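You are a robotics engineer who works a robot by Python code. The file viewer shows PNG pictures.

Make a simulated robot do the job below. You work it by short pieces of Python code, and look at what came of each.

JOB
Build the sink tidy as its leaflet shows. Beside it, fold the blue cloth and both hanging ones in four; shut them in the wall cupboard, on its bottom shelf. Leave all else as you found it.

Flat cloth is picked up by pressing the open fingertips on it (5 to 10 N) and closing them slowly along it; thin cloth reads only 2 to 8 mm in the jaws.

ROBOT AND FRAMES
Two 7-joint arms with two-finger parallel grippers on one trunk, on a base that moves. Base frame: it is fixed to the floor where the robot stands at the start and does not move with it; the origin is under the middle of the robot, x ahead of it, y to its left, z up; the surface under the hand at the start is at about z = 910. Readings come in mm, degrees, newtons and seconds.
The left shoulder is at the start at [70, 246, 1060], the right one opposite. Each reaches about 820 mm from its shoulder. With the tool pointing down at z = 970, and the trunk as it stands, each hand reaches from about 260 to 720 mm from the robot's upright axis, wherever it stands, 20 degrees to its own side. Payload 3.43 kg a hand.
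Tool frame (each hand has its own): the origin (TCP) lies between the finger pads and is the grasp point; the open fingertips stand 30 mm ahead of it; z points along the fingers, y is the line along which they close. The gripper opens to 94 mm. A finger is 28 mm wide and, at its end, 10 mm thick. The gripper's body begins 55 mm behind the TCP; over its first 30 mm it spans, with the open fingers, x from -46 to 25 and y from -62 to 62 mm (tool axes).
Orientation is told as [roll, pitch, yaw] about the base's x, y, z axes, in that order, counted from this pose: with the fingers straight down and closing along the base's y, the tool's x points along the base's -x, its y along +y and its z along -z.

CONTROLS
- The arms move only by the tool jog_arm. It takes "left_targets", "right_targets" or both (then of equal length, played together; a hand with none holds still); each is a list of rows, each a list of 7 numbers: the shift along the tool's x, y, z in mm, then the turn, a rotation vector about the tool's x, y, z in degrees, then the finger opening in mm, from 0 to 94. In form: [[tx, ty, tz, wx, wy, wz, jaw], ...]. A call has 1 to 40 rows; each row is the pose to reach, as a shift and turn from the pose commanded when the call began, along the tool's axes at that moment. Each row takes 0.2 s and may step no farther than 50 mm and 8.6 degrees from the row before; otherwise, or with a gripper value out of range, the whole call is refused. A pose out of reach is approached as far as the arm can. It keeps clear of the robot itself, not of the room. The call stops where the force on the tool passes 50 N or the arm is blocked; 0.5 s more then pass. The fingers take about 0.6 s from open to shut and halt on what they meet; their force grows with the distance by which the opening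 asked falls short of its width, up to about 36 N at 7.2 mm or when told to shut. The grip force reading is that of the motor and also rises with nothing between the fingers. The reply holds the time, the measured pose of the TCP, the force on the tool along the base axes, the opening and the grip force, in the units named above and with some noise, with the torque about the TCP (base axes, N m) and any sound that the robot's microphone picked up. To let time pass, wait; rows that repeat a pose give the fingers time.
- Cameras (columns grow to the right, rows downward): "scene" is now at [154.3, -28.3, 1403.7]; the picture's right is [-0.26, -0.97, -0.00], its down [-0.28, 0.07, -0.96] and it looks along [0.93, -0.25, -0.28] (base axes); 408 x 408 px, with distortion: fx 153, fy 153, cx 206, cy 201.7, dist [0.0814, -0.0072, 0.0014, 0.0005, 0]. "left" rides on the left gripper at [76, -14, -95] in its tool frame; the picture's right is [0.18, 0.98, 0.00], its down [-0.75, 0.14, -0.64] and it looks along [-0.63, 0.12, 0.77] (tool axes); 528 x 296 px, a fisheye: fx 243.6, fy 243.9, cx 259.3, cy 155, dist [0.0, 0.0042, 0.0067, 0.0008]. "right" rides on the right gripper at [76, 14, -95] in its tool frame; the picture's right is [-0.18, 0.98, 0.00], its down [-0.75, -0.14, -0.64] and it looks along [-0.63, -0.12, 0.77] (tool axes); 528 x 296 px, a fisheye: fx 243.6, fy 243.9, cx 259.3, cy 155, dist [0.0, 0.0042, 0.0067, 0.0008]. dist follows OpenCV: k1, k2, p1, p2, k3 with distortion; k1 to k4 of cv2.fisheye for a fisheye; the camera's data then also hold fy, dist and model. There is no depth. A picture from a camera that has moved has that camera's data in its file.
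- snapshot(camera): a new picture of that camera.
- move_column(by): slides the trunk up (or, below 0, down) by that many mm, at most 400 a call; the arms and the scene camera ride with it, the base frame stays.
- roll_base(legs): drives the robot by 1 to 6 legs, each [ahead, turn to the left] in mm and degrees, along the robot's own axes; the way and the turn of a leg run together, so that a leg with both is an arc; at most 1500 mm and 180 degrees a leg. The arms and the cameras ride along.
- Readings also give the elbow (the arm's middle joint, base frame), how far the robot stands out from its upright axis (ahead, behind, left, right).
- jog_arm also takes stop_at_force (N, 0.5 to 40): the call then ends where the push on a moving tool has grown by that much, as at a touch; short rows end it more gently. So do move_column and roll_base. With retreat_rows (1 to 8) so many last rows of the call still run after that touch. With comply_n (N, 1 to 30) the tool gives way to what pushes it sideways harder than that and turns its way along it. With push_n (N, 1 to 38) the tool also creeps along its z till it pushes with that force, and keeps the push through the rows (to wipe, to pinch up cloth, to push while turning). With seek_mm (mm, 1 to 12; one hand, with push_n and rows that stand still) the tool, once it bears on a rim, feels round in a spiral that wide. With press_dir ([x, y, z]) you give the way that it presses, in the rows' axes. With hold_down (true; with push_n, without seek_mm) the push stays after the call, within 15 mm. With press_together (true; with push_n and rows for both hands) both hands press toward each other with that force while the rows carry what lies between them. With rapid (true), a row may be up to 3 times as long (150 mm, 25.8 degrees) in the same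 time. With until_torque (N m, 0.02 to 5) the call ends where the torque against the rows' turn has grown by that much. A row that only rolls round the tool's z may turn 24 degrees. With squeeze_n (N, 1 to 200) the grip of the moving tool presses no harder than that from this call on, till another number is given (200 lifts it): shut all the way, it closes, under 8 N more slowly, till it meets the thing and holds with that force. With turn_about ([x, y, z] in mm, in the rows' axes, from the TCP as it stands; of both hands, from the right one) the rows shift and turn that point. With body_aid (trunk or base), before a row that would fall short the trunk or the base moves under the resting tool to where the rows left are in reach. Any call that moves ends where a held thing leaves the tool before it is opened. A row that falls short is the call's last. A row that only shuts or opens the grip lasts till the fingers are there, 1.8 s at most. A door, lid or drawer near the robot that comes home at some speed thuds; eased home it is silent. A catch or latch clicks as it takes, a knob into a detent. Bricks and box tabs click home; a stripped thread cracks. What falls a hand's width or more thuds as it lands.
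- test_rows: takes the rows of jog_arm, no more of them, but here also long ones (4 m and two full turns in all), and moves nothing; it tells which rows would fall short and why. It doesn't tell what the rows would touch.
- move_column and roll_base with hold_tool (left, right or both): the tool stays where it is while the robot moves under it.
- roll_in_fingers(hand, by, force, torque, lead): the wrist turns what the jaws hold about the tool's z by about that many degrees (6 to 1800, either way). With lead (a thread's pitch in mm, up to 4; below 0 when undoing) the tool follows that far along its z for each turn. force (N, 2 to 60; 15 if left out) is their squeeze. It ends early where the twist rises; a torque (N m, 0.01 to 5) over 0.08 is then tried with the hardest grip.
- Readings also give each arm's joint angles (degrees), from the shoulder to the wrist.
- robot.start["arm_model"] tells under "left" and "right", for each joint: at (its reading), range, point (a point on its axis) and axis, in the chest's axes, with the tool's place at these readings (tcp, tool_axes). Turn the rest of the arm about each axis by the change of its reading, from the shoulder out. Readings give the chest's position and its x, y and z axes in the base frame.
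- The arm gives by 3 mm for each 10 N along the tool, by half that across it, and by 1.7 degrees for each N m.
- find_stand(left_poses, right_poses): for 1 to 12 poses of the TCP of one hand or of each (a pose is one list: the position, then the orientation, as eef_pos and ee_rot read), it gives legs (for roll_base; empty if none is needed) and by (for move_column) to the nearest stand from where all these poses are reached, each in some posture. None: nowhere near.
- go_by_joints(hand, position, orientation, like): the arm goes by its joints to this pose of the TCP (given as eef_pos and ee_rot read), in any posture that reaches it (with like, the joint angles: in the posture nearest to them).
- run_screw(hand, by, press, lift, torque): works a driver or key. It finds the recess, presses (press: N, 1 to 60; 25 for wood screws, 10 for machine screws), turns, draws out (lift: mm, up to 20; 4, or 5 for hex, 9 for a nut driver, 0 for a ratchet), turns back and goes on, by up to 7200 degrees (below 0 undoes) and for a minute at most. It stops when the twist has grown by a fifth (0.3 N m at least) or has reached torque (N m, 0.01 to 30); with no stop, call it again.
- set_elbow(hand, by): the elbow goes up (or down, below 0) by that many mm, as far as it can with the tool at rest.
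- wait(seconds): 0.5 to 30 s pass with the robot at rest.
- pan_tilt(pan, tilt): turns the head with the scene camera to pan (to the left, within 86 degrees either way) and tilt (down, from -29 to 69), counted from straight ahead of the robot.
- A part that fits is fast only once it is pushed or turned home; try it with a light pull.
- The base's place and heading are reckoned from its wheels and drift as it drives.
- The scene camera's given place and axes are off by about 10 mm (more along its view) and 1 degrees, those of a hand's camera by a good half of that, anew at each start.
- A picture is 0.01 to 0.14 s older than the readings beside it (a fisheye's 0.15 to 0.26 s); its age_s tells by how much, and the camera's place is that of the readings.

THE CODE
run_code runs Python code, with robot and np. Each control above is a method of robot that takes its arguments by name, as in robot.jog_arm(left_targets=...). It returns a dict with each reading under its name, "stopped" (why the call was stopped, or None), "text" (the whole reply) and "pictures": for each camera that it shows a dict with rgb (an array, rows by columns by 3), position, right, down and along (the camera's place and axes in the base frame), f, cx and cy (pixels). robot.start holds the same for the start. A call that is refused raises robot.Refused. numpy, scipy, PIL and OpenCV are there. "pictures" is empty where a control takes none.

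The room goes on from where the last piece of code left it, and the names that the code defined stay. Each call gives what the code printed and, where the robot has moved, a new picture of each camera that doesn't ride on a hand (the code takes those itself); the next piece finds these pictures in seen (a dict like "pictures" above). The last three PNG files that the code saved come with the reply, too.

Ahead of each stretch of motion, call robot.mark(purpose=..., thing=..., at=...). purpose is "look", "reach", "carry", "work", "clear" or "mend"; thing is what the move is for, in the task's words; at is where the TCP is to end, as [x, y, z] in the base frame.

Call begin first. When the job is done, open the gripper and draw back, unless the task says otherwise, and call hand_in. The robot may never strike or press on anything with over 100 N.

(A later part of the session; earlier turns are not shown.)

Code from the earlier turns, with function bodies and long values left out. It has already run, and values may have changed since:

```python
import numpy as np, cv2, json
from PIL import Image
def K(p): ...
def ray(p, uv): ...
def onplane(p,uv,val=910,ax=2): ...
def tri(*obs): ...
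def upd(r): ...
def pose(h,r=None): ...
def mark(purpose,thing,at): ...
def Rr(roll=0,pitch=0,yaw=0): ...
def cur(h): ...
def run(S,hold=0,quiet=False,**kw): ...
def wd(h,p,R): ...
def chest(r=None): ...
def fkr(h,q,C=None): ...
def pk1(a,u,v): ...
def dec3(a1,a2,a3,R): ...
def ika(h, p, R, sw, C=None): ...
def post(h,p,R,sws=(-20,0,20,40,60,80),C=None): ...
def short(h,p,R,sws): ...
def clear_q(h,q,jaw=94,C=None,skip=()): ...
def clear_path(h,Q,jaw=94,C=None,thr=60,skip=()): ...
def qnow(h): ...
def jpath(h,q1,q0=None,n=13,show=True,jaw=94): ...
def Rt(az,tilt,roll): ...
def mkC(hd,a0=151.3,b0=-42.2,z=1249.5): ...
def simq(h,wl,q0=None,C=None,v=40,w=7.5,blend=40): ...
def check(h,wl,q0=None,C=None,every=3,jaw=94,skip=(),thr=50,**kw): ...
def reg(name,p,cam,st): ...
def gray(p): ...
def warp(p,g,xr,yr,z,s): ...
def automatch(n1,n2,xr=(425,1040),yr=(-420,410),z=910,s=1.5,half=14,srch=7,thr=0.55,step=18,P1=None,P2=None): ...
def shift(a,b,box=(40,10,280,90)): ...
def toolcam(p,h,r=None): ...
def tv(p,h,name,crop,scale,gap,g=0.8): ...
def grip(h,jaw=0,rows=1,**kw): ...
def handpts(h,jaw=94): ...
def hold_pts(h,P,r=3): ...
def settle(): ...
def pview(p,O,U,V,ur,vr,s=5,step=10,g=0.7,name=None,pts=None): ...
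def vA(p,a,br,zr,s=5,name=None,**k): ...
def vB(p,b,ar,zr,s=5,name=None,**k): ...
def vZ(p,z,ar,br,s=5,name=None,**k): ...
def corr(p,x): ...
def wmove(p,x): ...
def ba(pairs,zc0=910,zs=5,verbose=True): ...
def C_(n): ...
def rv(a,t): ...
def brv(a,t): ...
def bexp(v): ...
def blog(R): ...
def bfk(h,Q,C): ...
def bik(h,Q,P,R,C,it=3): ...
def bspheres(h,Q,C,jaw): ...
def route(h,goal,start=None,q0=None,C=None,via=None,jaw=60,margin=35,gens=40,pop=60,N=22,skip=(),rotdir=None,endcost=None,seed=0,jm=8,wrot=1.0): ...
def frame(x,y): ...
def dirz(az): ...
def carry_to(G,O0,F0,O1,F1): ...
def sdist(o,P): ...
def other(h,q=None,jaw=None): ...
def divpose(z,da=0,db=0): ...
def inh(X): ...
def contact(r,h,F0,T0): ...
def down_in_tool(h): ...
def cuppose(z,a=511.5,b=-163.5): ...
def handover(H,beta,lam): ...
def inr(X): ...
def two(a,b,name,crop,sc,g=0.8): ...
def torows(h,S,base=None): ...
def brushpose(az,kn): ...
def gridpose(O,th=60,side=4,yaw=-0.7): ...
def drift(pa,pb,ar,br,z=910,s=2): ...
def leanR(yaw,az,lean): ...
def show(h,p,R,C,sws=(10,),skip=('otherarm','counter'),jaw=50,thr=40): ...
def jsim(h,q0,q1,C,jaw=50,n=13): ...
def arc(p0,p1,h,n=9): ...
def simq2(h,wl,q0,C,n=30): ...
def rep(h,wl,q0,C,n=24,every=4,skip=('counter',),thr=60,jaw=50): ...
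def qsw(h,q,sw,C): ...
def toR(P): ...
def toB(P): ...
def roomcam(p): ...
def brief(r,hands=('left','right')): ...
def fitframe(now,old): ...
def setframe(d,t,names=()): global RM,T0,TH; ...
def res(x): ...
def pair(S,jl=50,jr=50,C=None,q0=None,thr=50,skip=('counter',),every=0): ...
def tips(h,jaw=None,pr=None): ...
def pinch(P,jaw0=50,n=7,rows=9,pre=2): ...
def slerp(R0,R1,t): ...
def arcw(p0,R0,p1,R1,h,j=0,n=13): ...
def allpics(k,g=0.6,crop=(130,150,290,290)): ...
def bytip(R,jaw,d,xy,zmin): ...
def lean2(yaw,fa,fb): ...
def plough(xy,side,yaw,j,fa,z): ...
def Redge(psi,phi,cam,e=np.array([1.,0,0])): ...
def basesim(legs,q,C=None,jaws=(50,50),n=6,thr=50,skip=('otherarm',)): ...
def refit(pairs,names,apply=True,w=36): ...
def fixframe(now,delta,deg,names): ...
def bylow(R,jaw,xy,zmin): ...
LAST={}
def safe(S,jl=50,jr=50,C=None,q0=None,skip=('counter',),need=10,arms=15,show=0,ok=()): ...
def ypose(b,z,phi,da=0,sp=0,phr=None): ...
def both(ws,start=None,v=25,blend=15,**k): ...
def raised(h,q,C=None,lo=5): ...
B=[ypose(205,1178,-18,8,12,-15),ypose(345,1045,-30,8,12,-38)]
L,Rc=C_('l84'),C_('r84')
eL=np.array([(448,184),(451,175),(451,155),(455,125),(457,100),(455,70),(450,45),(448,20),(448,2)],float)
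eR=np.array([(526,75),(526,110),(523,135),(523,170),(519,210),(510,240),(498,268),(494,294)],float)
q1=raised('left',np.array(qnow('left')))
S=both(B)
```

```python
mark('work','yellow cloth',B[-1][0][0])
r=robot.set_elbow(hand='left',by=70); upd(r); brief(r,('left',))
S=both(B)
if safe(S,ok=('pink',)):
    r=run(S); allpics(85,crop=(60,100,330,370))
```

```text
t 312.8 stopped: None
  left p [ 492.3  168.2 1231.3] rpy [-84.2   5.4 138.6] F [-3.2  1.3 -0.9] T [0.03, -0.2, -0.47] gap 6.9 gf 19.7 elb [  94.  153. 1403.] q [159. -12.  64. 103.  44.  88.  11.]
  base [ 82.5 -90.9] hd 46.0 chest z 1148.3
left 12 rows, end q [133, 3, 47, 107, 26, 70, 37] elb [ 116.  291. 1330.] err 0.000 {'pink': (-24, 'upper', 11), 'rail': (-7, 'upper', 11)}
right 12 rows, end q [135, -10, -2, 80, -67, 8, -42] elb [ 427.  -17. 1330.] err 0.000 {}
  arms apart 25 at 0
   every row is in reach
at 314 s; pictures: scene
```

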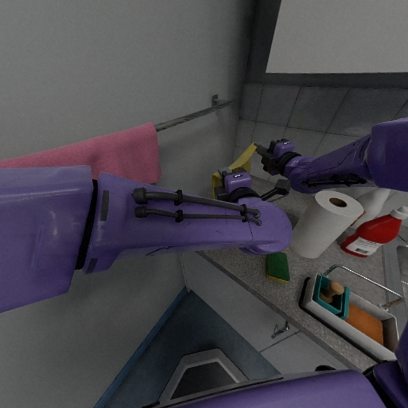

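```python
C0=chest(); print(C0)
q0={h:np.array(qnow(h)) for h in ('left','right')}
def shiftC(C,dz):
    p=C[0].copy(); p[2]+=dz; return (p,)+tuple(C[1:])
try:
  for dz in (0,-30,-50):
    C=shiftC(C0,dz)
    st=tuple((pose(h)[0]+[0,0,dz],pose(h)[1],0) for h in ('left','right'))
    for phi in (-30,-20,-10):
        print('--- dz',dz,'phi',phi)
        W=[ypose(205,1176,-12 if phi>-25 else -18,8,12,-15),ypose(345,1045,phi,8,12,-38)]
        if dz==-50: W=W[1:]
        safe(both(W,start=st),C=C,q0=q0,ok=('pink',))
except Exception as e: print(repr(e))
```

```text
(array([  82.8,  -90.4, 1148.3]), array([[ 0.7, -0.7,  0. ],
       [ 0.7,  0.7,  0. ],
       [-0. ,  0. ,  1. ]]))
--- dz 0 phi -30
left 12 rows, end q [133, 3, 47, 107, 26, 70, 37] elb [ 116.  291. 1330.] err 0.000 {'pink': (-24, 'upper', 11), 'rail': (-7, 'upper', 11)}
right 12 rows, end q [135, -10, -2, 80, -67, 8, -43] elb [ 427.  -17. 1330.] err 0.000 {}
  arms apart 25 at 0
--- dz 0 phi -20
left 12 rows, end q [135, -5, 42, 107, 22, 75, 40] elb [ 138.  258. 1335.] err 0.000 {'pink': (9, 'upper', 11), 'rail': (26, 'upper', 11)}
right 12 rows, end q [135, -10, -2, 80, -67, 8, -43] elb [ 427.  -17. 1330.] err 0.000 {}
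  arms apart 25 at 0
--- dz 0 phi -10
left 12 rows, end q [136, -13, 37, 106, 18, 81, 41] elb [ 160.  224. 1333.] err 0.000 {'pink': (43, 'upper', 11)}
right 12 rows, end q [135, -10, -2, 80, -67, 8, -43] elb [ 427.  -17. 1330.] err 0.000 {}
  arms apart 25 at 0
--- dz -30 phi -30
left 11 rows, end q [135, 6, 49, 107, 30, 70, 32] elb [ 102.  294. 1309.] err 0.000 {'pink': (-27, 'upper', 10), 'rail': (-8, 'upper', 10)}
right 11 rows, end q [138, -9, -1, 79, -98, 7, -12] elb [ 424.  -27. 1311.] err 0.000 {'roll': (40, 'wrist', 0)}
  arms apart 26 at 0
--- dz -30 phi -20
left 11 rows, end q [138, -2, 44, 107, 24, 74, 35] elb [ 122.  263. 1317.] err 0.000 {'pink': (4, 'upper', 10), 'rail': (21, 'upper', 10)}
right 11 rows, end q [138, -9, -1, 79, -98, 7, -12] elb [ 424.  -27. 1311.] err 0.000 {'roll': (40, 'wrist', 0)}
  arms apart 29 at 0
--- dz -30 phi -10
left 11 rows, end q [139, -9, 40, 107, 20, 80, 37] elb [ 143.  231. 1317.] err 0.000 {'pink': (36, 'upper', 10)}
right 11 rows, end q [138, -9, -1, 79, -98, 7, -12] elb [ 424.  -27. 1311.] err 0.000 {'roll': (40, 'wrist', 0)}
  arms apart 29 at 0
--- dz -50 phi -30
left 10 rows, end q [137, 7, 50, 107, 33, 69, 30] elb [  93.  293. 1297.] err 0.000 {'pink': (-26, 'upper', 9), 'rail': (-3, 'upper', 9)}
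right 10 rows, end q [137, 11, 21, 78, -78, -14, -45] elb [ 490.  -85. 1287.] err 0.000 {'roll': (27, 'wrist', 0)}
  arms apart 25 at 0
--- dz -50 phi -20
left 10 rows, end q [139, 0, 46, 107, 26, 73, 32] elb [ 112.  264. 1304.] err 0.000 {'pink': (3, 'upper', 9), 'rail': (22, 'upper', 9)}
right 10 rows, end q [137, 11, 21, 78, -78, -14, -45] elb [ 490.  -85. 1287.] err 0.000 {'roll': (27, 'wrist', 0)}
  arms apart 25 at 0
--- dz -50 phi -10
left 10 rows, end q [141, -7, 41, 108, 21, 79, 34] elb [ 132.  232. 1306.] err 0.000 {'pink': (35, 'upper', 9)}
right 10 rows, end q [137, 11, 21, 78, -78, -14, -45] elb [ 490.  -85. 1287.] err 0.000 {'roll': (27, 'wrist', 0)}
  arms apart 25 at 0
at 314 s; pictures: none, as the robot has not moved
```

```python
B=[ypose(205,1178,-10,8,12,-15),ypose(343,1045,-12,8,12,-34)]
S=both(B)
if safe(S):
    q2={h:LAST[h].copy() for h in LAST}
    r=run(S); allpics(85,crop=(60,100,330,370))
```

```text
left 12 rows, end q [136, -12, 38, 106, 19, 80, 41] elb [ 156.  229. 1334.] err 0.000 {'pink': (38, 'upper', 11)}
right 12 rows, end q [135, -16, -9, 82, -55, 18, -51] elb [ 407.   -2. 1324.] err 0.000 {}
  arms apart 26 at 0
   every row is in reach
t 316.5 stopped: None
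  left p [ 495.5  319.8 1049.7] rpy [-80.9   7.6 138.4] F [-2.9  1.3 -1. ] T [0.03, -0.25, -0.43] gap 6.9 gf 19.9 elb [ 150.  258. 1323.] q [132.  -6.  42. 107.  14.  84.  34.]
  right p [ 723.   321.5 1063. ] rpy [-59.5  16.3 154.6] F [-1.4 -0.9  2.2] T [-0.06, 0.07, -0.09] gap 2.9 gf 36.5 elb [ 422.  -15. 1330.] q [135. -11.  -4.  82. -49.  14. -60.]
  base [ 82.5 -90.9] hd 46.0 chest z 1148.5
at 317 s; pictures: scene, a.png, b.png, c.png
```

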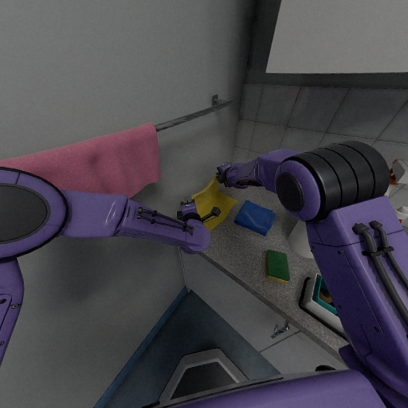

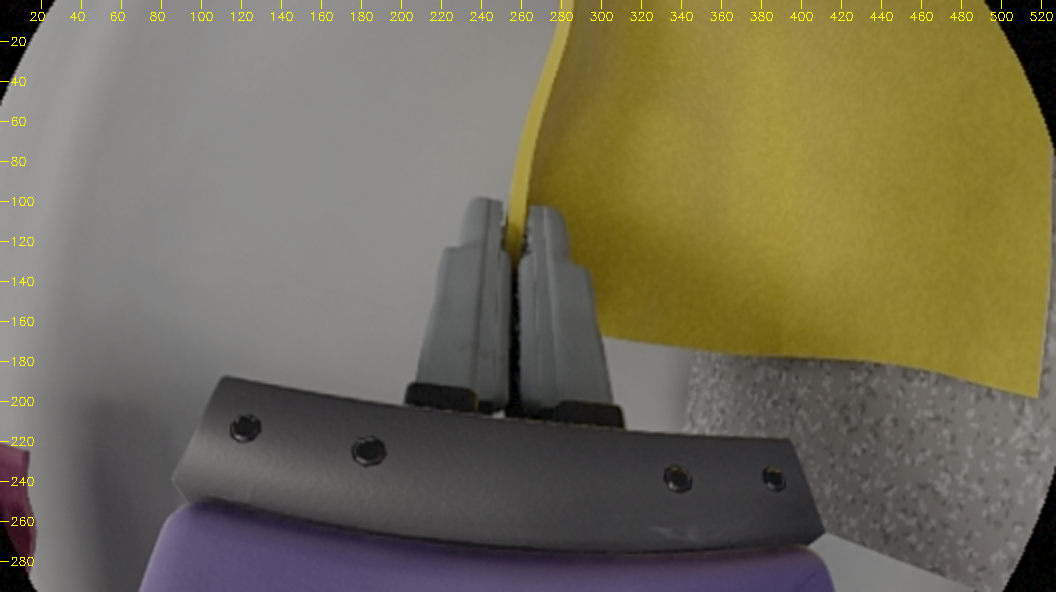

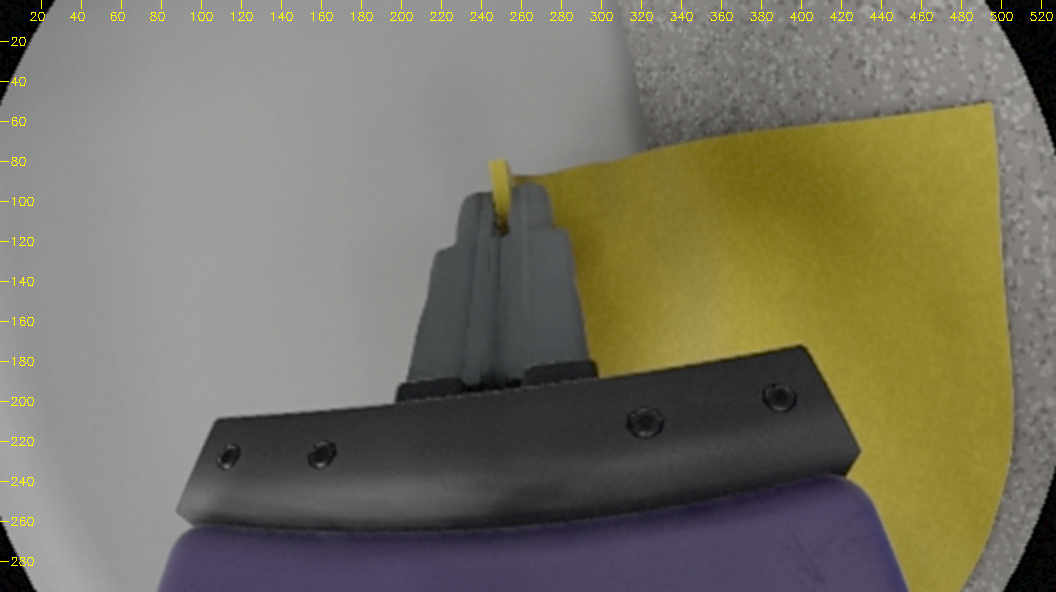

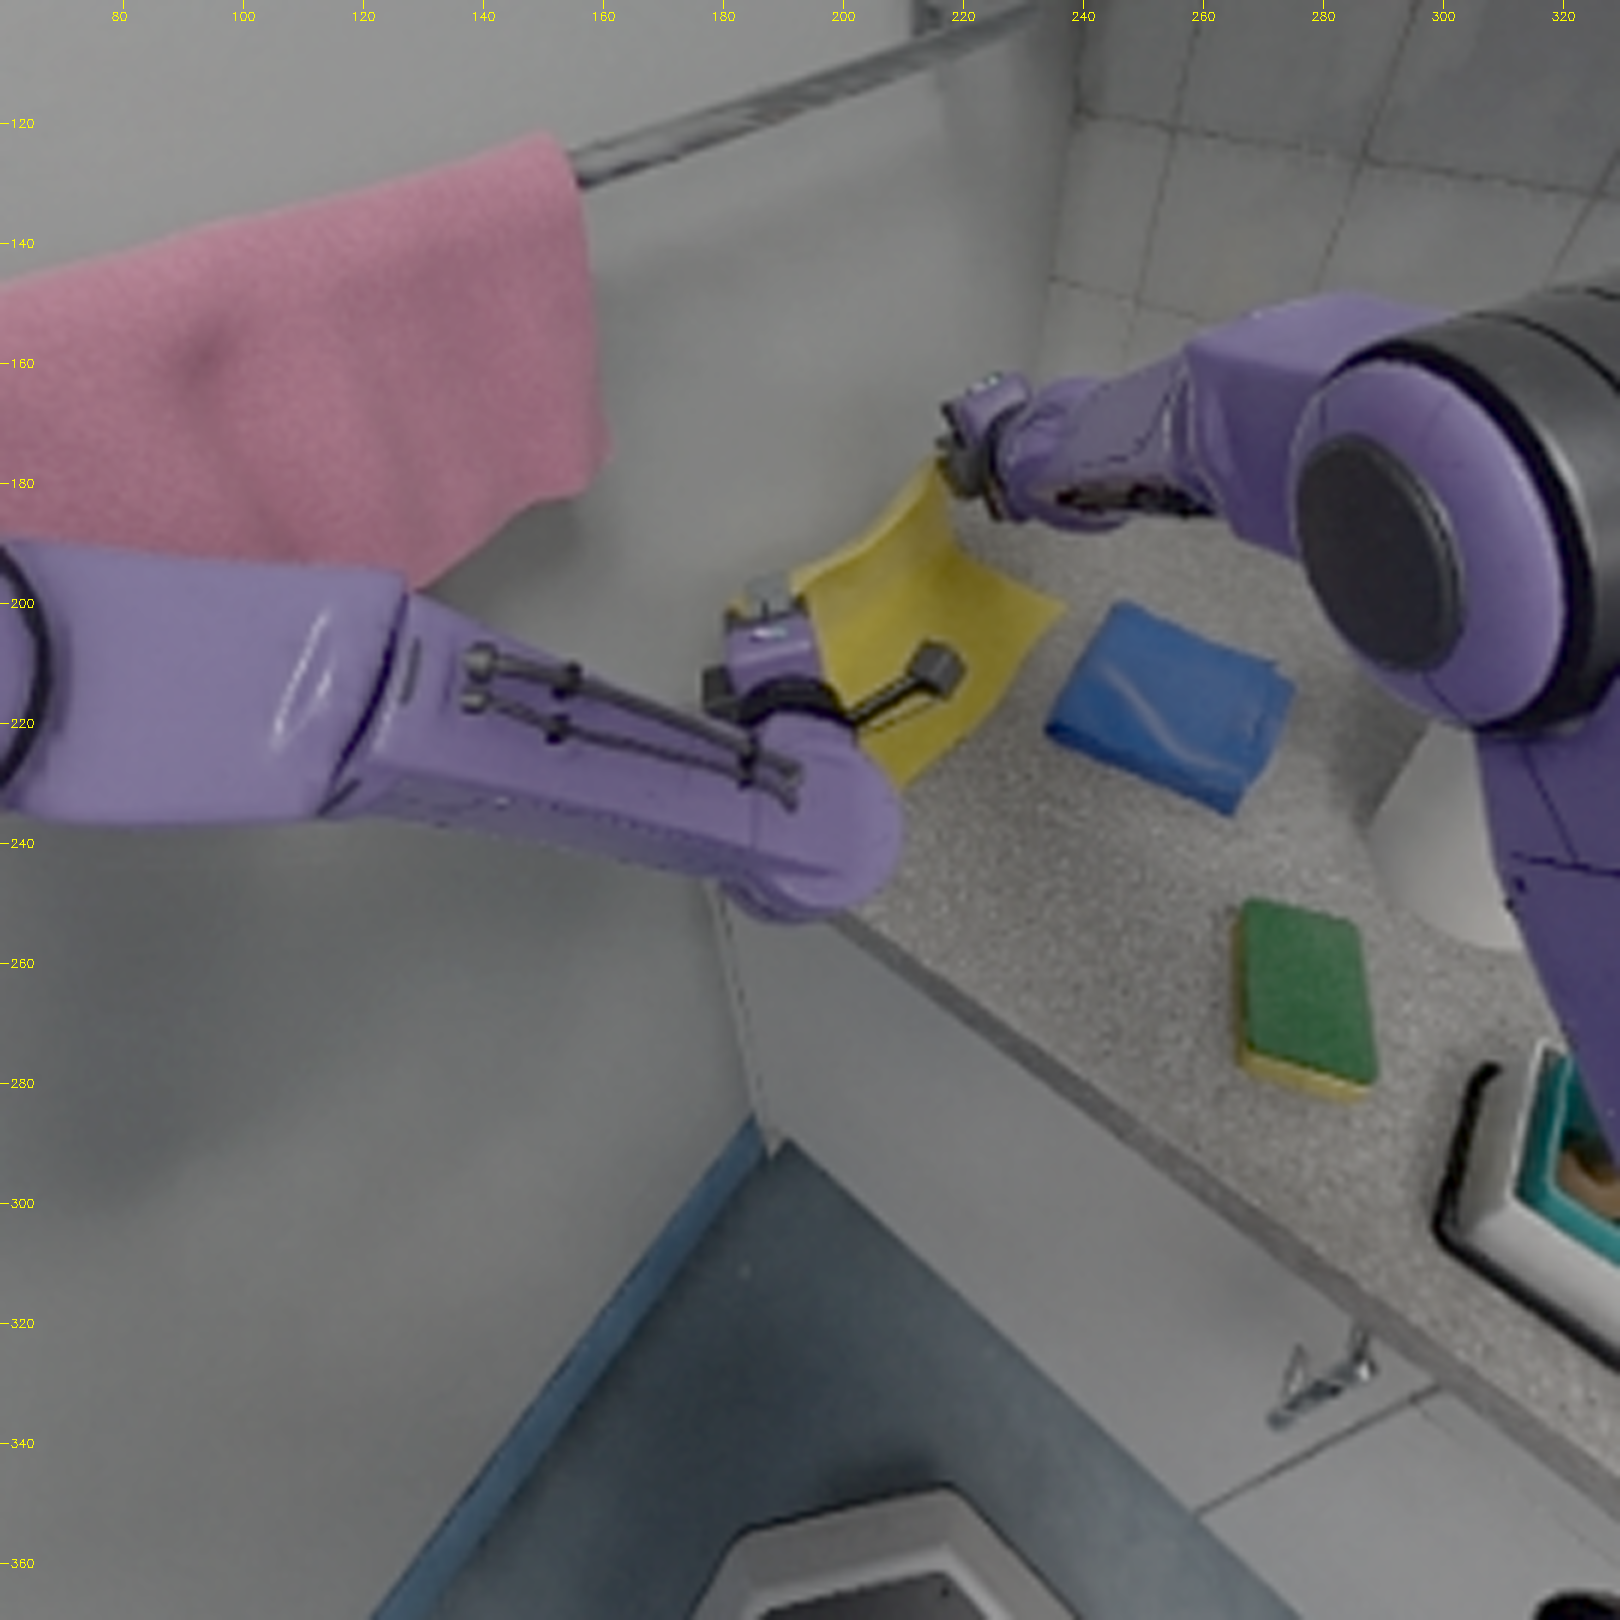

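```python
L,Rc,Sc=C_('l85'),C_('r85'),C_('s85')
print(onplane(L,np.array([(518,198),(523,150),(525,90),(480,189),(440,180),(400,177)],float),913))
print(onplane(Rc,np.array([(495,51),(499,120),(506,200),(503,240),(480,294),(450,57),(400,63)],float),913))
print(onplane(Sc,np.array([(236.5,200),(229,208),(222,220),(209,230.5)],float),913))
# held corners
print('held right far corner', onplane(Rc,np.array([(249,80)],float),1047,2), onplane(Rc,np.array([(249,115)],float),1060,2))
print(tips('left'),tips('right'))
q1=raised('left',np.array(qnow('left')),lo=10)
for ql in (np.array(qnow('left')),q1):
    Cc=[ypose(305,988,-26,8,12,-42),ypose(258,945,-38,8,12,-48)]
    print(safe(both(Cc),q0={'left':ql,'right':qnow('right')},skip=()))
```

```text
[[486.8 234.1 913. ]
 [515.3 232.9 913. ]
 [552.3 229.5 913. ]
 [489.8 261.9 913. ]
 [493.4 295.8 913. ]
 [492.9 336.5 913. ]]
[[761.8 231.9 913. ]
 [713.2 234.5 913. ]
 [653.9 225.4 913. ]
 [620.2 221.5 913. ]
 [560.3 227.9 913. ]
 [762.1 268.9 913. ]
 [764.4 316.3 913. ]]
[[763.3 238.6 913. ]
 [688.5 239.2 913. ]
 [601.7 224.5 913. ]
 [517.9 237.4 913. ]]
held right far corner [[ 757.3  346.  1047. ]] [[ 735.8  328.  1060. ]]
[[ 505.3  350.8 1043.1]
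 [ 526.   332.3 1046.8]
 [ 505.4  352.8 1052.9]
 [ 526.1  334.4 1056.6]
 [ 505.3  350.8 1043.1]
 [ 526.   332.3 1046.8]
 [ 505.2  348.7 1033.4]
 [ 525.9  330.3 1037.1]] [[ 725.8  348.7 1044.5]
 [ 750.1  337.2 1052.3]
 [ 725.8  354.4 1052.7]
 [ 750.1  342.8 1060.6]
 [ 725.8  348.7 1044.5]
 [ 750.1  337.2 1052.3]
 [ 725.8  343.1 1036.2]
 [ 750.1  331.6 1044. ]]
  raised left 10 [141, -17, 35, 107, 24, 74, 47] [ 160.  197. 1343.]
left 7 rows, end q [118, -5, 51, 105, 19, 81, 44] elb [ 171.  285. 1268.] err 0.000 {'counter': (13, 'grip', 6), 'pink': (-18, 'upper', 6), 'rail': (14, 'upper', 3)}
right 7 rows, end q [132, -15, -11, 93, -50, 18, -66] elb [ 418.   -1. 1316.] err 0.000 {'counter': (28, 'finger', 6), 'blue': (11, 'grip', 6)}
  arms apart 63 at 6
False
left 7 rows, end q [128, -14, 44, 105, 29, 71, 56] elb [ 179.  234. 1302.] err 0.000 {'counter': (13, 'grip', 6), 'pink': (33, 'upper', 6)}
right 7 rows, end q [132, -15, -11, 93, -50, 18, -66] elb [ 418.   -1. 1316.] err 0.000 {'counter': (28, 'finger', 6), 'blue': (11, 'grip', 6)}
  arms apart 63 at 6
True
at 317 s; pictures: none, as the robot has not moved
```

```python
for h,c,uv,ps in (('left',L,(256,125),42),('right',Rc,(249,116),30)):
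    p,R=pose(h); d=R.T@ray(c,uv)[0]; o=R.T@(c['position']-p); X=o+d*(14-o[0])/d[0]
    print(h,X,'depth',(30-X[2])*np.cos(np.radians(ps))+14*np.sin(np.radians(ps)))
for sw in (0,3,5,8):
    x=qsw('left',np.array(qnow('left')),sw,chest()); 
    if x is not None: print(sw,np.round(x),np.round(fkr('left',x,chest())[2][3]))
```

```text
left [14.  -1.8  3. ] depth 29.420740691412902
right [14.   0.6  0.2] depth 32.77933085248593
3 [144. -22.  32. 107.  29.  70.  53.] [ 164.  169. 1347.]
5 [143. -21.  33. 107.  27.  71.  51.] [ 163.  177. 1346.]
8 [142. -19.  34. 107.  26.  73.  49.] [ 162.  189. 1345.]
at 317 s; pictures: none, as the robot has not moved
```

```python
Cc=[ypose(310,988,-24,8,12,-42),ypose(263,947,-34,8,12,-48)]
mark('work','yellow cloth',Cc[-1][0][0])
r=robot.set_elbow(hand='left',by=30); upd(r); brief(r,('left',))
S=both(Cc,v=20)
if safe(S,skip=(),need=9):
    r=run(S); allpics(86,crop=(130,150,300,290))
```

```text
t 317.6 stopped: None
  left p [ 495.6  320.3 1049.3] rpy [-80.8   8.1 138.5] F [-2.9  1.8 -1.8] T [0.1, -0.33, -0.47] gap 6.9 gf 19.8 elb [ 159.  208. 1341.] q [139. -15.  36. 106.  23.  76.  45.]
  base [ 82.5 -90.9] hd 46.0 chest z 1148.2
left 8 rows, end q [127, -15, 44, 105, 27, 75, 53] elb [ 183.  232. 1298.] err 0.000 {'counter': (10, 'grip', 7), 'pink': (35, 'upper', 7)}
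right 8 rows, end q [132, -14, -10, 92, -50, 17, -65] elb [ 420.   -1. 1316.] err 0.000 {'counter': (30, 'finger', 7), 'blue': (13, 'grip', 7)}
  arms apart 66 at 7
   every row is in reach
t 319.8 stopped: None
  left p [495.9 244.6 959.7] rpy [-63.3  21.8 143.4] F [-3.   1.6 -1.2] T [-0.01, -0.34, -0.42] gap 6.9 gf 19.1 elb [ 181.  246. 1291.] q [125. -12.  45. 105.  24.  77.  50.]
  right p [722.6 247.3 969. ] rpy [-46.2  21.9 158.8] F [-1.1  0.1  2.5] T [-0.09, 0.1, -0.13] gap 2.9 gf 36.5 elb [ 421.   -3. 1316.] q [132. -14. -10.  92. -48.  17. -67.]
  base [ 82.5 -90.9] hd 46.0 chest z 1148.0
at 320 s; pictures: scene, a.png, b.png, c.png
```

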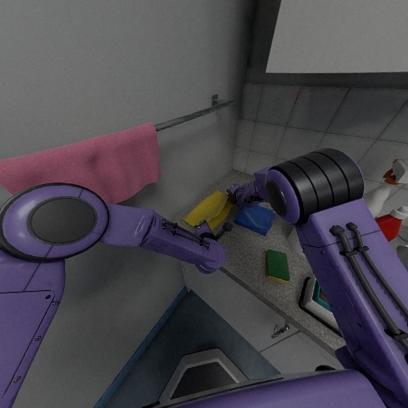

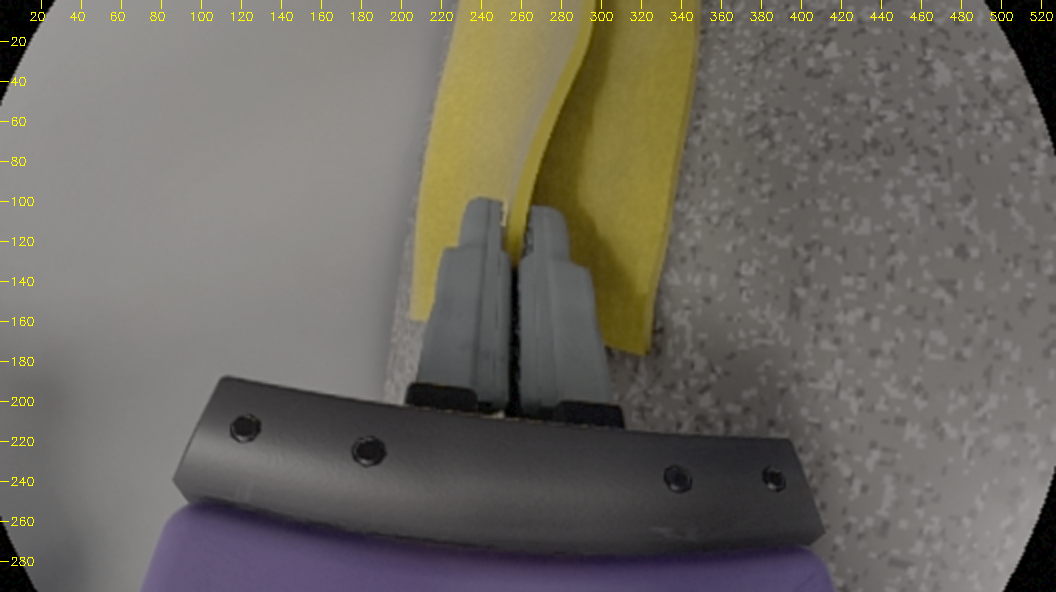

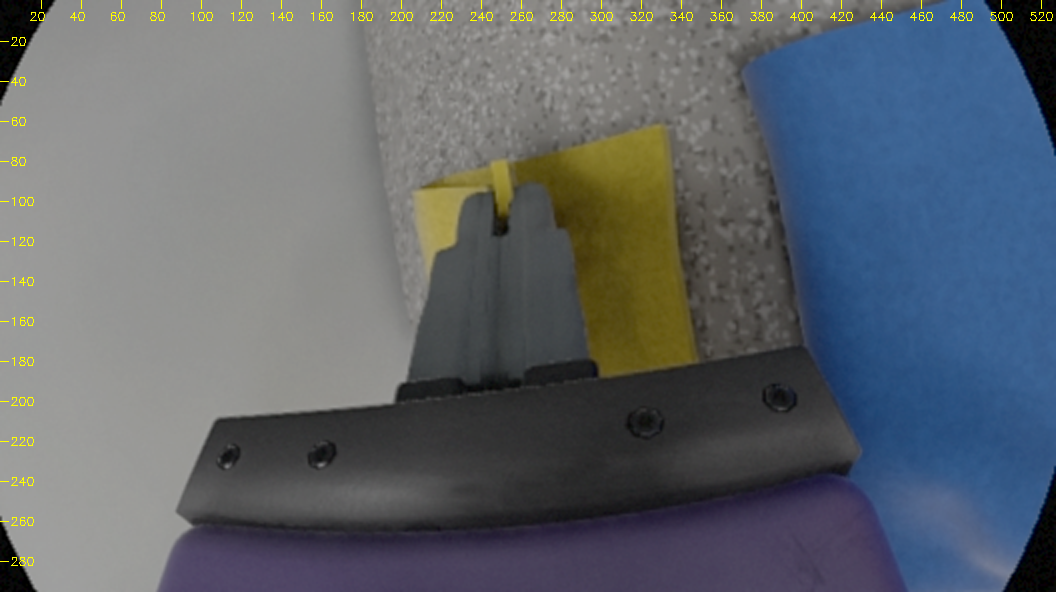

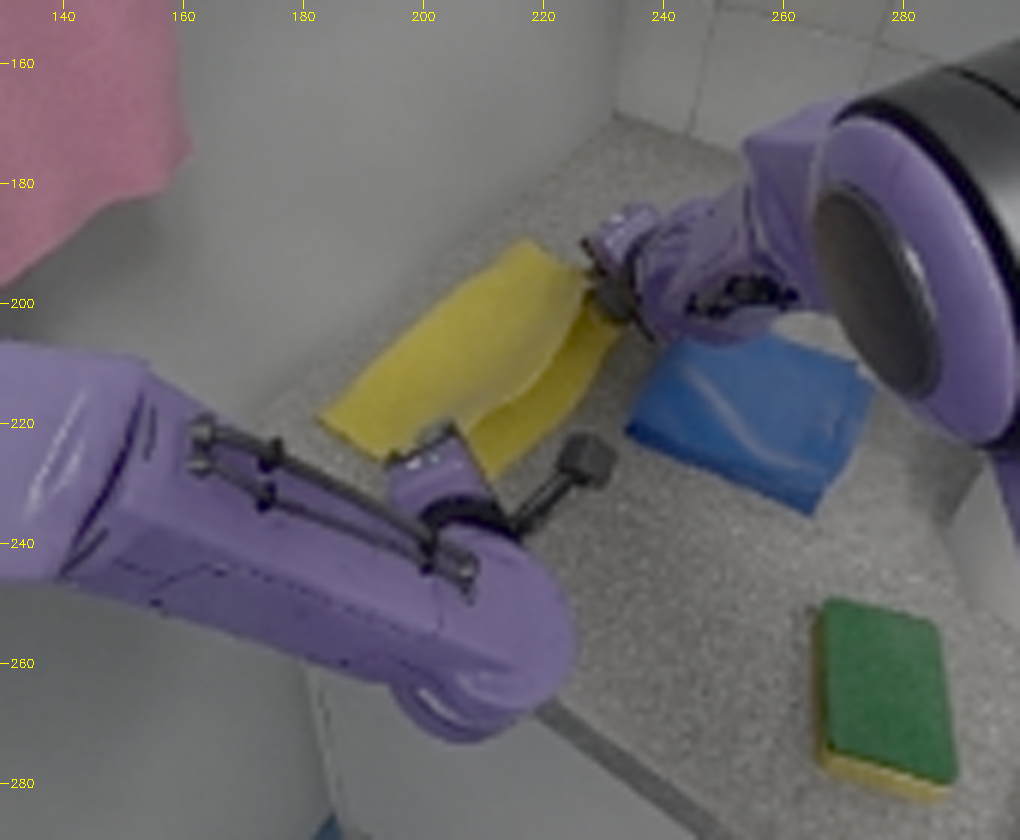

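```python
L,Rc,Sc=C_('l86'),C_('r86'),C_('s86')
print('L fold',onplane(L,np.array([(205,158),(210,100),(218,50),(228,2)],float),921)); print('L free',onplane(L,np.array([(323,177),(335,110),(348,20)],float),912))
print('R fold',onplane(Rc,np.array([(206,94),(212,135)],float),921)); print('R free',onplane(Rc,np.array([(333,62),(340,130),(348,178)],float),912))
print('S fold',onplane(Sc,np.array([(182,219.5),(192,209),(205,197),(217,189.5)],float),921))
print(tri((L,(292,2)),(Sc,(219,209))))
print(tri((Rc,(249,80)),(Sc,(228,195))))
```

```text
L fold [[488.2 367.7 921. ]
 [549.5 376.  921. ]
 [609.9 379.4 921. ]
 [680.7 381.5 921. ]]
L free [[486.9 233.5 912. ]
 [529.1 229.9 912. ]
 [594.3 222.4 912. ]]
R fold [[764.9 363.  921. ]
 [723.8 364.8 921. ]]
R free [[760.9 228.3 912. ]
 [718.5 230.8 912. ]
 [687.4 228.4 912. ]]
S fold [[488.2 370.3 921. ]
 [566.6 378.  921. ]
 [676.  381.4 921. ]
 [767.4 366.2 921. ]]
(array([642.2, 276.5, 914.2]), [[1.0, -8.5], [-1.4, 0.9]])
(array([761.7, 291.3, 924.1]), [[2.3, 0.6], [-0.1, -0.3]])
at 320 s; pictures: none, as the robot has not moved
```

```python
(pl,Rl),(pr,Rr_)=cur('left'),cur('right')
S={'left':[(pl,Rl,18),(pl,Rl,18)]+[(pl-Rl[:,2]*d+[0,0,e],Rl,18) for d,e in ((10,0),(25,0),(45,3),(62,10),(70,16))],
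   'right':[(pr,Rr_,18),(pr,Rr_,18)]+[(pr-Rr_[:,2]*d+[0,0,e],Rr_,18) for d,e in ((10,0),(25,0),(45,3),(62,10),(70,16))]}
if safe(S,skip=(),need=9):
    mark('clear','yellow cloth',S['left'][-1][0])
    r=run(S); allpics(87,crop=(130,150,300,290))
```

```text
left 7 rows, end q [135, -10, 53, 118, 29, 84, 49] elb [ 154.  231. 1335.] err 0.000 {'counter': (10, 'grip', 0), 'pink': (22, 'upper', 1), 'rail': (44, 'upper', 1)}
right 7 rows, end q [149, -12, -6, 107, -52, 16, -66] elb [ 385.  -46. 1375.] err 0.000 {'counter': (26, 'finger', 1), 'blue': (13, 'grip', 1)}
  arms apart 65 at 1
   every row is in reach
t 322.0 stopped: None
  left p [ 449.1  200.5 1004.7] rpy [-63.3  21.8 143.3] F [-2.9  1.7 -0.5] T [-0.09, -0.26, -0.44] gap 17.8 gf 0.1 elb [ 154.  231. 1335.] q [135. -10.  54. 118.  29.  84.  49.]
  right p [ 687.4  206.3 1030. ] rpy [-46.1  21.9 158.8] F [-0.5  0.2  2.2] T [-0.16, 0.13, -0.11] gap 17.9 gf 0.0 elb [ 392.  -52. 1377.] q [149. -11.  -5. 107. -48.  14. -71.]
  base [ 82.5 -90.9] hd 46.0 chest z 1148.3
at 322 s; pictures: scene, a.png, b.png, c.png
```

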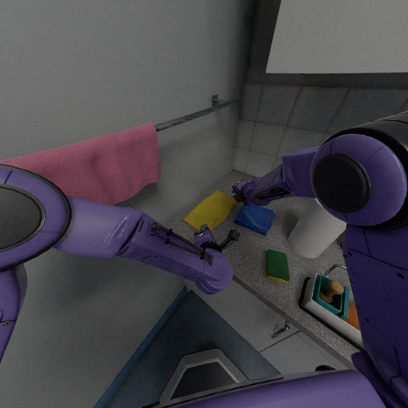

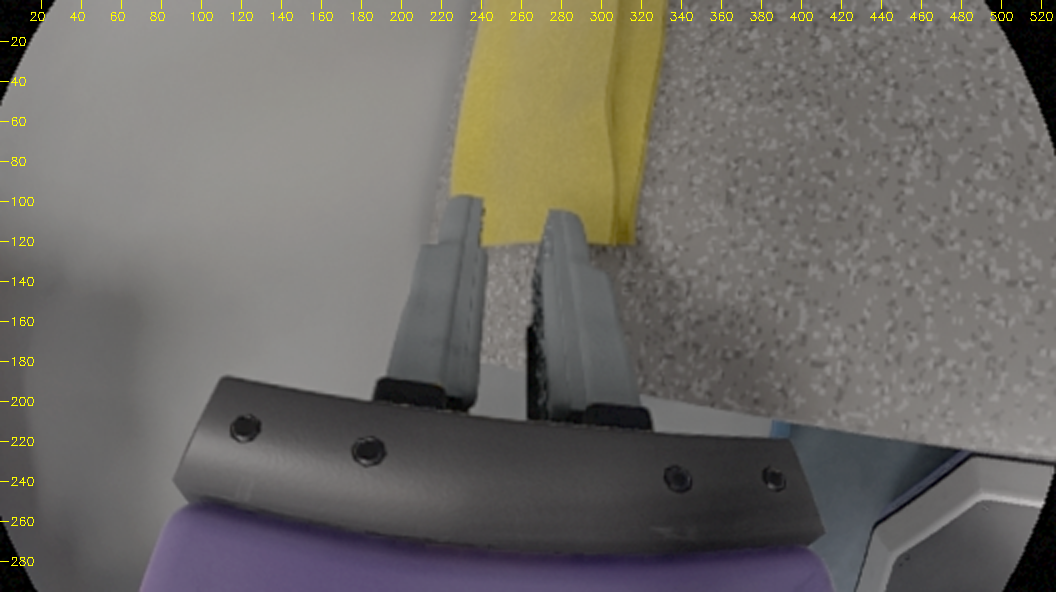

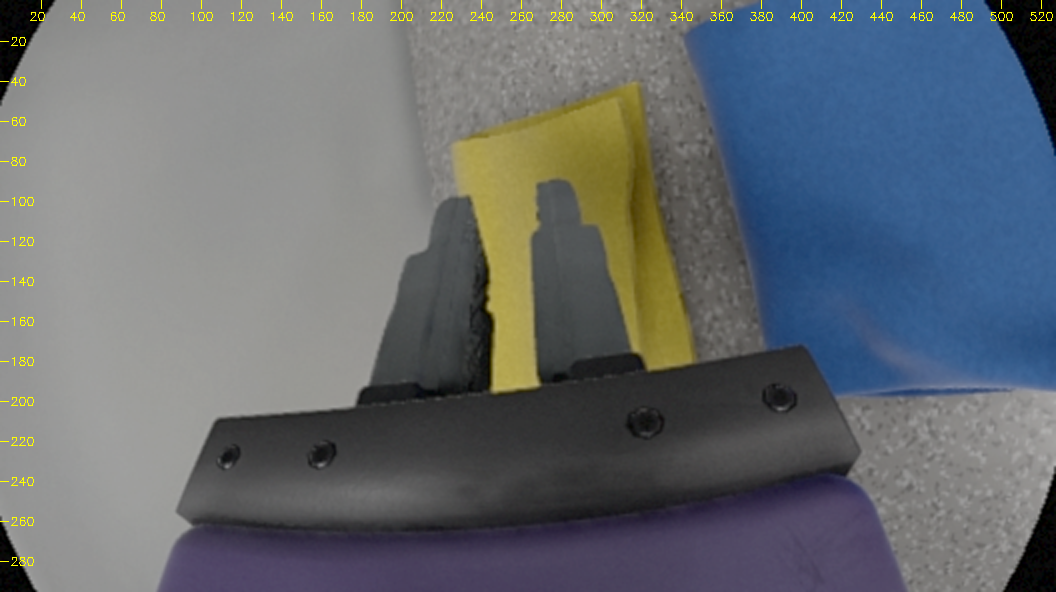

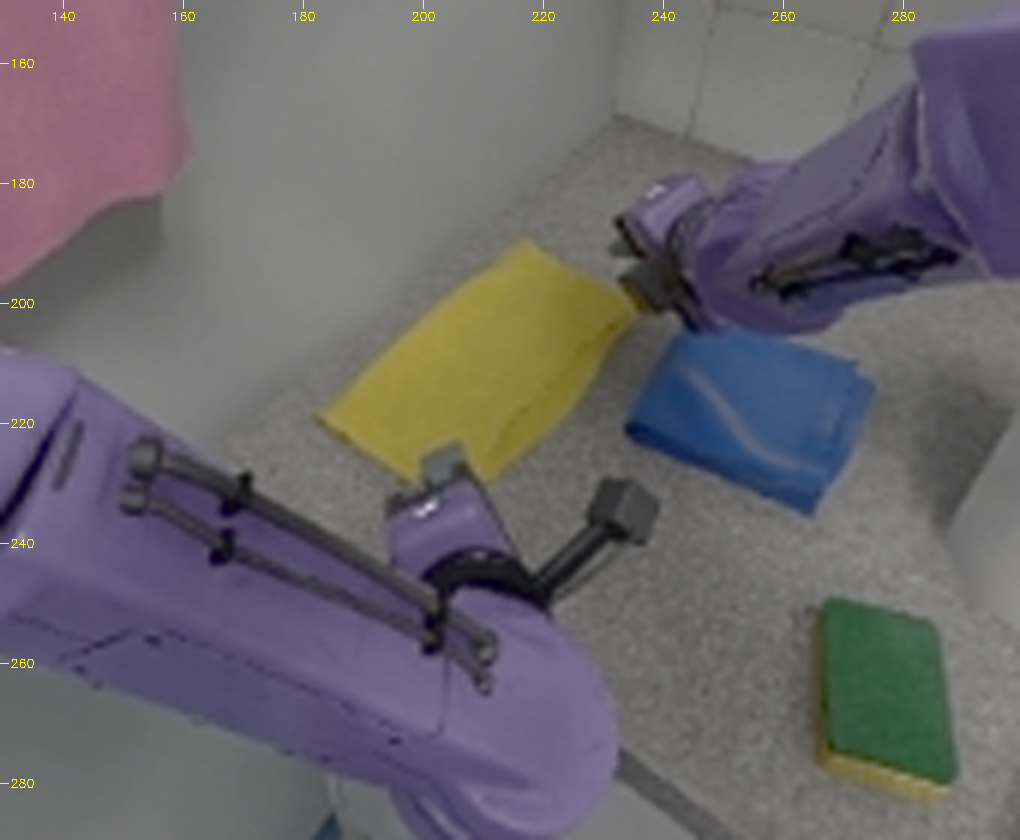

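```python
L,Rc,Sc=C_('l87'),C_('r87'),C_('s87')
ims=[vZ(c,915,(440,820),(170,410),s=2.5,g=0.6) for c in (L,Rc,Sc)]
print(type(ims[0]))
Image.fromarray(np.hstack([np.array(i) for i in ims])).save('a.png')
print('L',onplane(L,np.array([(317,121),(307,121),(304,50),(307,2),(332,2)],float),915))
print('R',onplane(Rc,np.array([(319,41),(309,48),(316,100),(318,160),(340,160),(226,71)],float),915))
```

```text
<class 'numpy.ndarray'>
L [[486.2 230.  915. ]
 [486.5 241.2 915. ]
 [561.1 253.1 915. ]
 [624.8 253.9 915. ]
 [610.9 220.5 915. ]]
R [[759.5 228.2 915. ]
 [756.  240.5 915. ]
 [706.1 242.9 915. ]
 [648.4 250.  915. ]
 [648.9 225.2 915. ]
 [765.9 372.8 915. ]]
at 322 s; pictures: a.png
```

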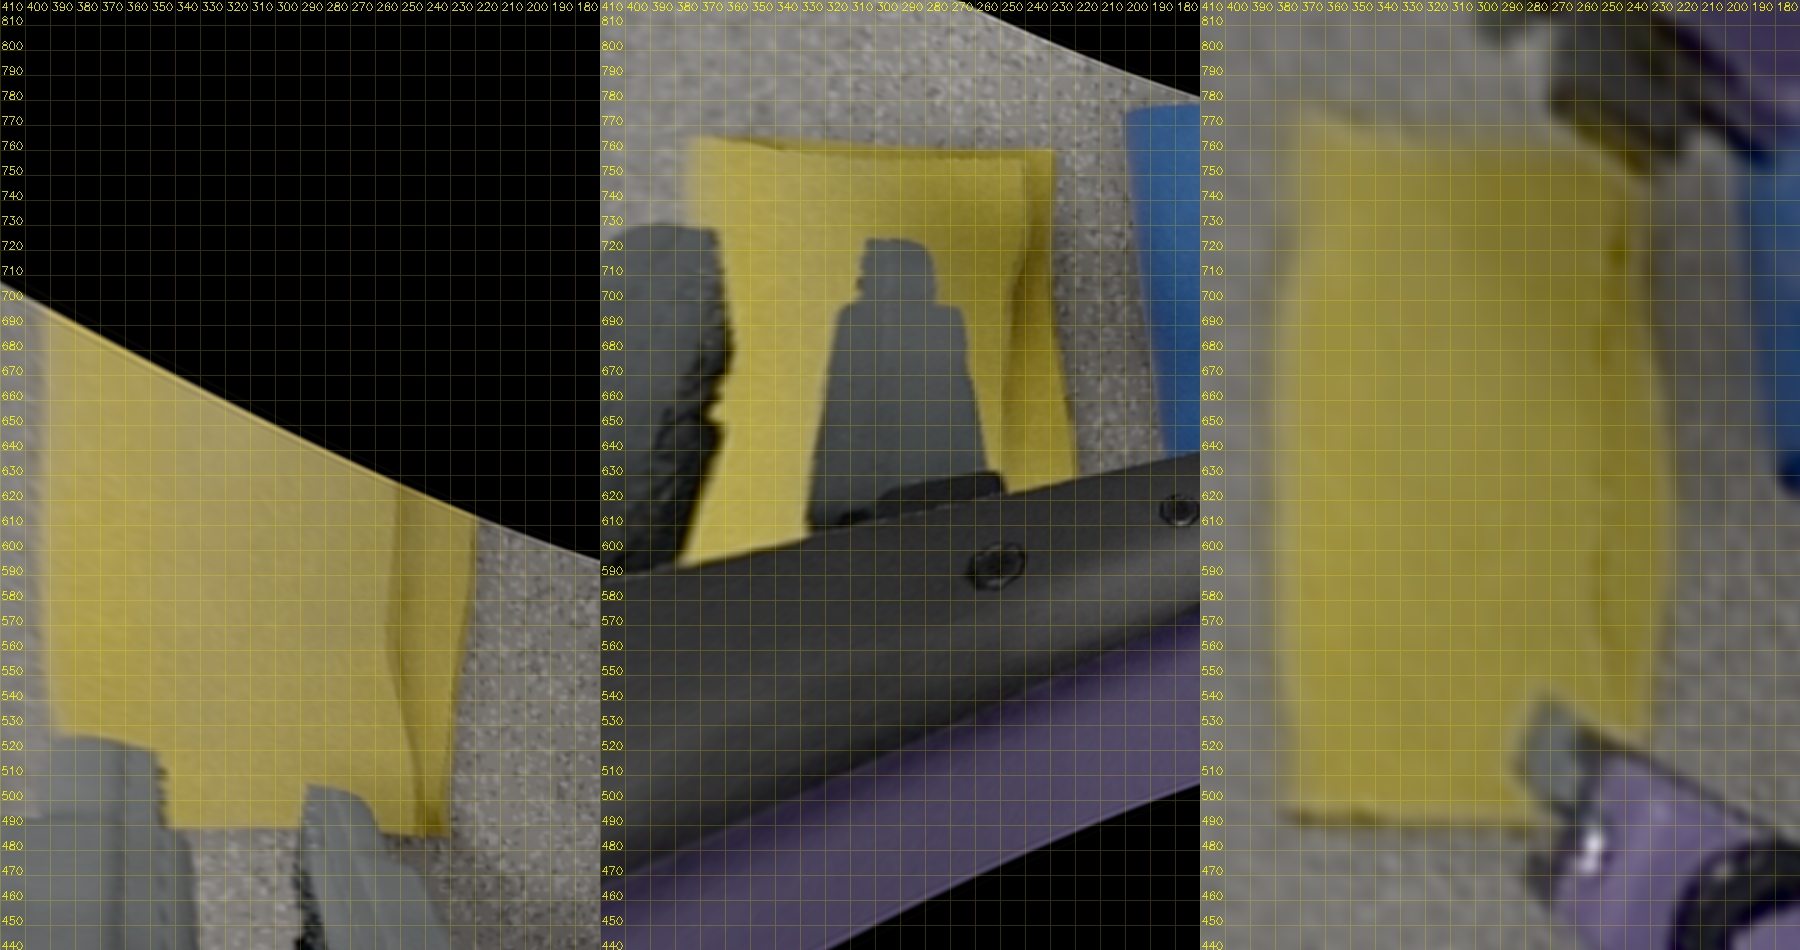

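```python
C0=chest()
for yaw in (90,-90): print(yaw,np.round(Rr(0,0,yaw)[:,0]))
for fa,fb,xy,z in ((0,10,(508,303),918),(0,18,(508,303),918),(15,18,(730,303),934),(25,18,(730,303),934),(20,25,(730,303),934)):
    R=lean2(90,fa,fb); p=bylow(R,30,xy,z); print(fa,fb); show('right',p,R,C0,sws=(10,30))
print('PINK')
for st in ((66,0,-215,1148),(66,0,-215,1050),(78,140,-190,1148),(70,40,-260,1100)):
    C=mkC(*st); print(st)
    for h,a,psi in (('left',110,0),('left',110,15),('right',400,0),('right',400,15)):
      for cam in (1,-1):
        R=Redge(psi,38,cam); p=np.array([a,338,1225])-30*R[:,2]
        if cam==1 or psi==0: print('psi',psi,'cam',cam,end=' '); show(h,p,R,C,sws=(20,60),skip=('otherarm','counter','pink'))
```

```text
90 [-0. -1.  0.]
-90 [-0.  1.  0.]
0 10
right [508, 298, 950] wd 517
     sw 10 [132, -9, 21, 80, 4, -50, -5] | [132, -9, 21, 80, 158, 50, 149] {}
     sw 30 [125, 3, 36, 80, -21, -56, 12] | [125, 3, 36, 80, 129, 56, 163] {}
0 18
right [508, 294, 951] wd 490
     sw 10 [135, -7, 21, 88, 5, -36, -13] {}
     sw 30 [128, 6, 34, 88, -27, -42, 10] | [128, 6, 34, 88, 131, 42, 169] {}
15 18
right [723, 294, 972] wd 580
     sw 10 [119, 1, 11, 55, -1, -49, -20] | [119, 1, 11, 55, 153, 49, 134] {}
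     sw 30 [116, 10, 29, 55, -26, -53, -8] | [116, 10, 29, 55, 126, 54, 144] {}
25 18
right [718, 295, 974] wd 562
     sw 10 [123, -1, 13, 64, -22, -40, -6] | [123, -1, 13, 64, 137, 40, 154] {}
     sw 30 [119, 10, 29, 64, -46, -49, 8] | [119, 10, 29, 64, 108, 49, 162] {}
20 25
right [721, 291, 973] wd 554
     sw 10 [124, 2, 11, 67, -8, -32, -22] | [124, 2, 11, 67, 155, 32, 142] {}
     sw 30 [120, 13, 27, 67, -38, -39, -3] | [120, 13, 27, 67, 122, 39, 157] {}
PINK
(66, 0, -215, 1148)
psi 0 cam 1 left [110, 314, 1207] wd 379
     sw 20 [140, -1, 34, 117, -81, -163, -55] | [140, -1, 34, 117, -49, 163, -22] {}
     sw 60 -
psi 0 cam -1 left [110, 314, 1207] wd 379
     sw 20 [140, -1, 34, 117, -81, -163, 125] | [140, -1, 34, 117, -49, 163, 158] {}
     sw 60 -
psi 15 cam 1 left [102, 315, 1207] wd 338
     sw 20 [145, 5, 28, 126, -117, -140, -76] | [145, 5, 28, 126, -46, 140, -5] {}
     sw 60 [120, 35, 51, 126, -157, -131, -117] | [120, 35, 51, 126, -73, 131, -33] {}
psi 0 cam 1 right [400, 314, 1207] wd 445
     sw 20 [135, 13, 15, 101, -63, 106, -125] {}
     sw 60 [116, 41, 48, 101, 150, -81, 90] | [116, 41, 48, 101, -76, 81, -137] {}
psi 0 cam -1 right [400, 314, 1207] wd 445
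     sw 20 [135, 13, 15, 101, -63, 106, 55] {}
     sw 60 [116, 41, 48, 101, 150, -81, -90] | [116, 41, 48, 101, -76, 81, 43] {}
psi 15 cam 1 right [392, 315, 1207] wd 435
     sw 20 [136, 8, 20, 103, -153, -110, 118] | [136, 8, 20, 103, -44, 110, -133] {}
     sw 60 [115, 35, 51, 103, -63, 96, -153] {}
(66, 0, -215, 1050)
psi 0 cam 1 left [110, 314, 1207] wd 377
     sw 20 [153, 5, 38, 117, -104, -136, -87] | [153, 5, 38, 117, -25, 136, -9] {}
     sw 60 [124, 28, 64, 117, -133, -144, -114] | [124, 28, 64, 117, -68, 144, -49] {}
psi 0 cam -1 left [110, 314, 1207] wd 377
     sw 20 [153, 5, 38, 117, -104, -136, 93] | [153, 5, 38, 117, -25, 136, 171] {}
     sw 60 [124, 28, 64, 117, -133, -144, 66] | [124, 28, 64, 117, -68, 144, 131] {}
psi 15 cam 1 left [102, 315, 1207] wd 337
     sw 20 [160, 12, 31, 126, -130, -116, -98] | [160, 12, 31, 126, -27, 116, 5] {}
     sw 60 [131, 39, 58, 126, -155, -115, -131] | [131, 39, 58, 126, -52, 115, -28] {}
psi 0 cam 1 right [400, 314, 1207] wd 443
     sw 20 [148, 14, 16, 101, -53, 90, -116] {}
     sw 60 [128, 42, 49, 101, 154, -69, 85] | [128, 42, 49, 101, -64, 69, -133] {}
psi 0 cam -1 right [400, 314, 1207] wd 443
     sw 20 [148, 14, 16, 101, -53, 90, 64] {}
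     sw 60 [128, 42, 49, 101, 154, -69, -95] | [128, 42, 49, 101, -64, 69, 47] {}
psi 15 cam 1 right [392, 315, 1207] wd 433
     sw 20 [148, 10, 22, 104, -157, -93, 109] | [148, 10, 22, 104, -33, 93, -127] {}
     sw 60 [126, 37, 54, 104, -49, 84, -152] {}
(78, 140, -190, 1148)
psi 0 cam 1 left [110, 314, 1207] wd 312
     sw 20 [146, 5, 30, 132, -91, -164, -47] | [146, 5, 30, 132, -59, 164, -16] {}
     sw 60 [120, 34, 51, 132, -138, -155, -93] | [120, 34, 51, 132, -90, 155, -45] {}
psi 0 cam -1 left [110, 314, 1207] wd 312
     sw 20 [146, 5, 30, 132, -91, -164, 133] | [146, 5, 30, 132, -59, 164, 164] {}
     sw 60 [120, 34, 51, 132, -138, -155, 87] | [120, 34, 51, 132, -90, 155, 135] {}
psi 15 cam 1 left [102, 315, 1207] wd 283
     sw 20 [151, 11, 21, 138, -133, -139, -70] | [151, 11, 21, 138, -60, 139, 3] {}
     sw 60 [128, 45, 42, 138, -74, 119, -17] {}
psi 0 cam 1 right [400, 314, 1207] wd 342
     sw 20 [146, 13, 17, 125, -151, -127, 118] | [146, 13, 17, 125, -60, 127, -151] {}
     sw 60 [125, 45, 42, 125, -73, 103, -168] {}
psi 0 cam -1 right [400, 314, 1207] wd 342
     sw 20 [146, 13, 17, 125, -151, -127, -62] | [146, 13, 17, 125, -60, 127, 29] {}
     sw 60 [125, 45, 42, 125, -73, 103, 12] {}
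psi 15 cam 1 right [392, 315, 1207] wd 351
     sw 20 [144, 7, 25, 123, -122, -136, 124] | [144, 7, 25, 123, -45, 136, -158] {}
     sw 60 [120, 37, 50, 123, -160, -127, 85] {}
(70, 40, -260, 1100)
psi 0 cam 1 left [110, 314, 1207] wd 391
     sw 20 [145, 4, 31, 114, -111, -135, -80] | [145, 4, 31, 114, -31, 135, 0] {}
     sw 60 [120, 30, 58, 114, -145, -136, -111] | [120, 30, 58, 114, -67, 136, -34] {}
psi 0 cam -1 left [110, 314, 1207] wd 391
     sw 20 [145, 4, 31, 114, -111, -135, 100] {}
     sw 60 [120, 30, 58, 114, -145, -136, 69] | [120, 30, 58, 114, -67, 136, 146] {}
psi 15 cam 1 left [102, 315, 1207] wd 357
     sw 20 [151, 10, 25, 122, -137, -118, -88] | [151, 10, 25, 122, -38, 118, 12] {}
     sw 60 [126, 39, 52, 122, -58, 110, -16] {}
psi 0 cam 1 right [400, 314, 1207] wd 455
     sw 20 [139, 12, 18, 98, -53, 97, -124] {}
     sw 60 [119, 38, 51, 98, 157, -77, 83] | [119, 38, 51, 98, -66, 77, -140] {}
psi 0 cam -1 right [400, 314, 1207] wd 455
     sw 20 [139, 12, 18, 98, -53, 97, 56] {}
     sw 60 [119, 38, 51, 98, 157, -77, -97] | [119, 38, 51, 98, -66, 77, 40] {}
psi 15 cam 1 right [392, 315, 1207] wd 452
     sw 20 [139, 7, 23, 99, -151, -101, 110] | [139, 7, 23, 99, -34, 101, -133] {}
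     sw 60 [118, 32, 55, 99, -54, 92, -157] {}
at 322 s; pictures: none, as the robot has not moved
```

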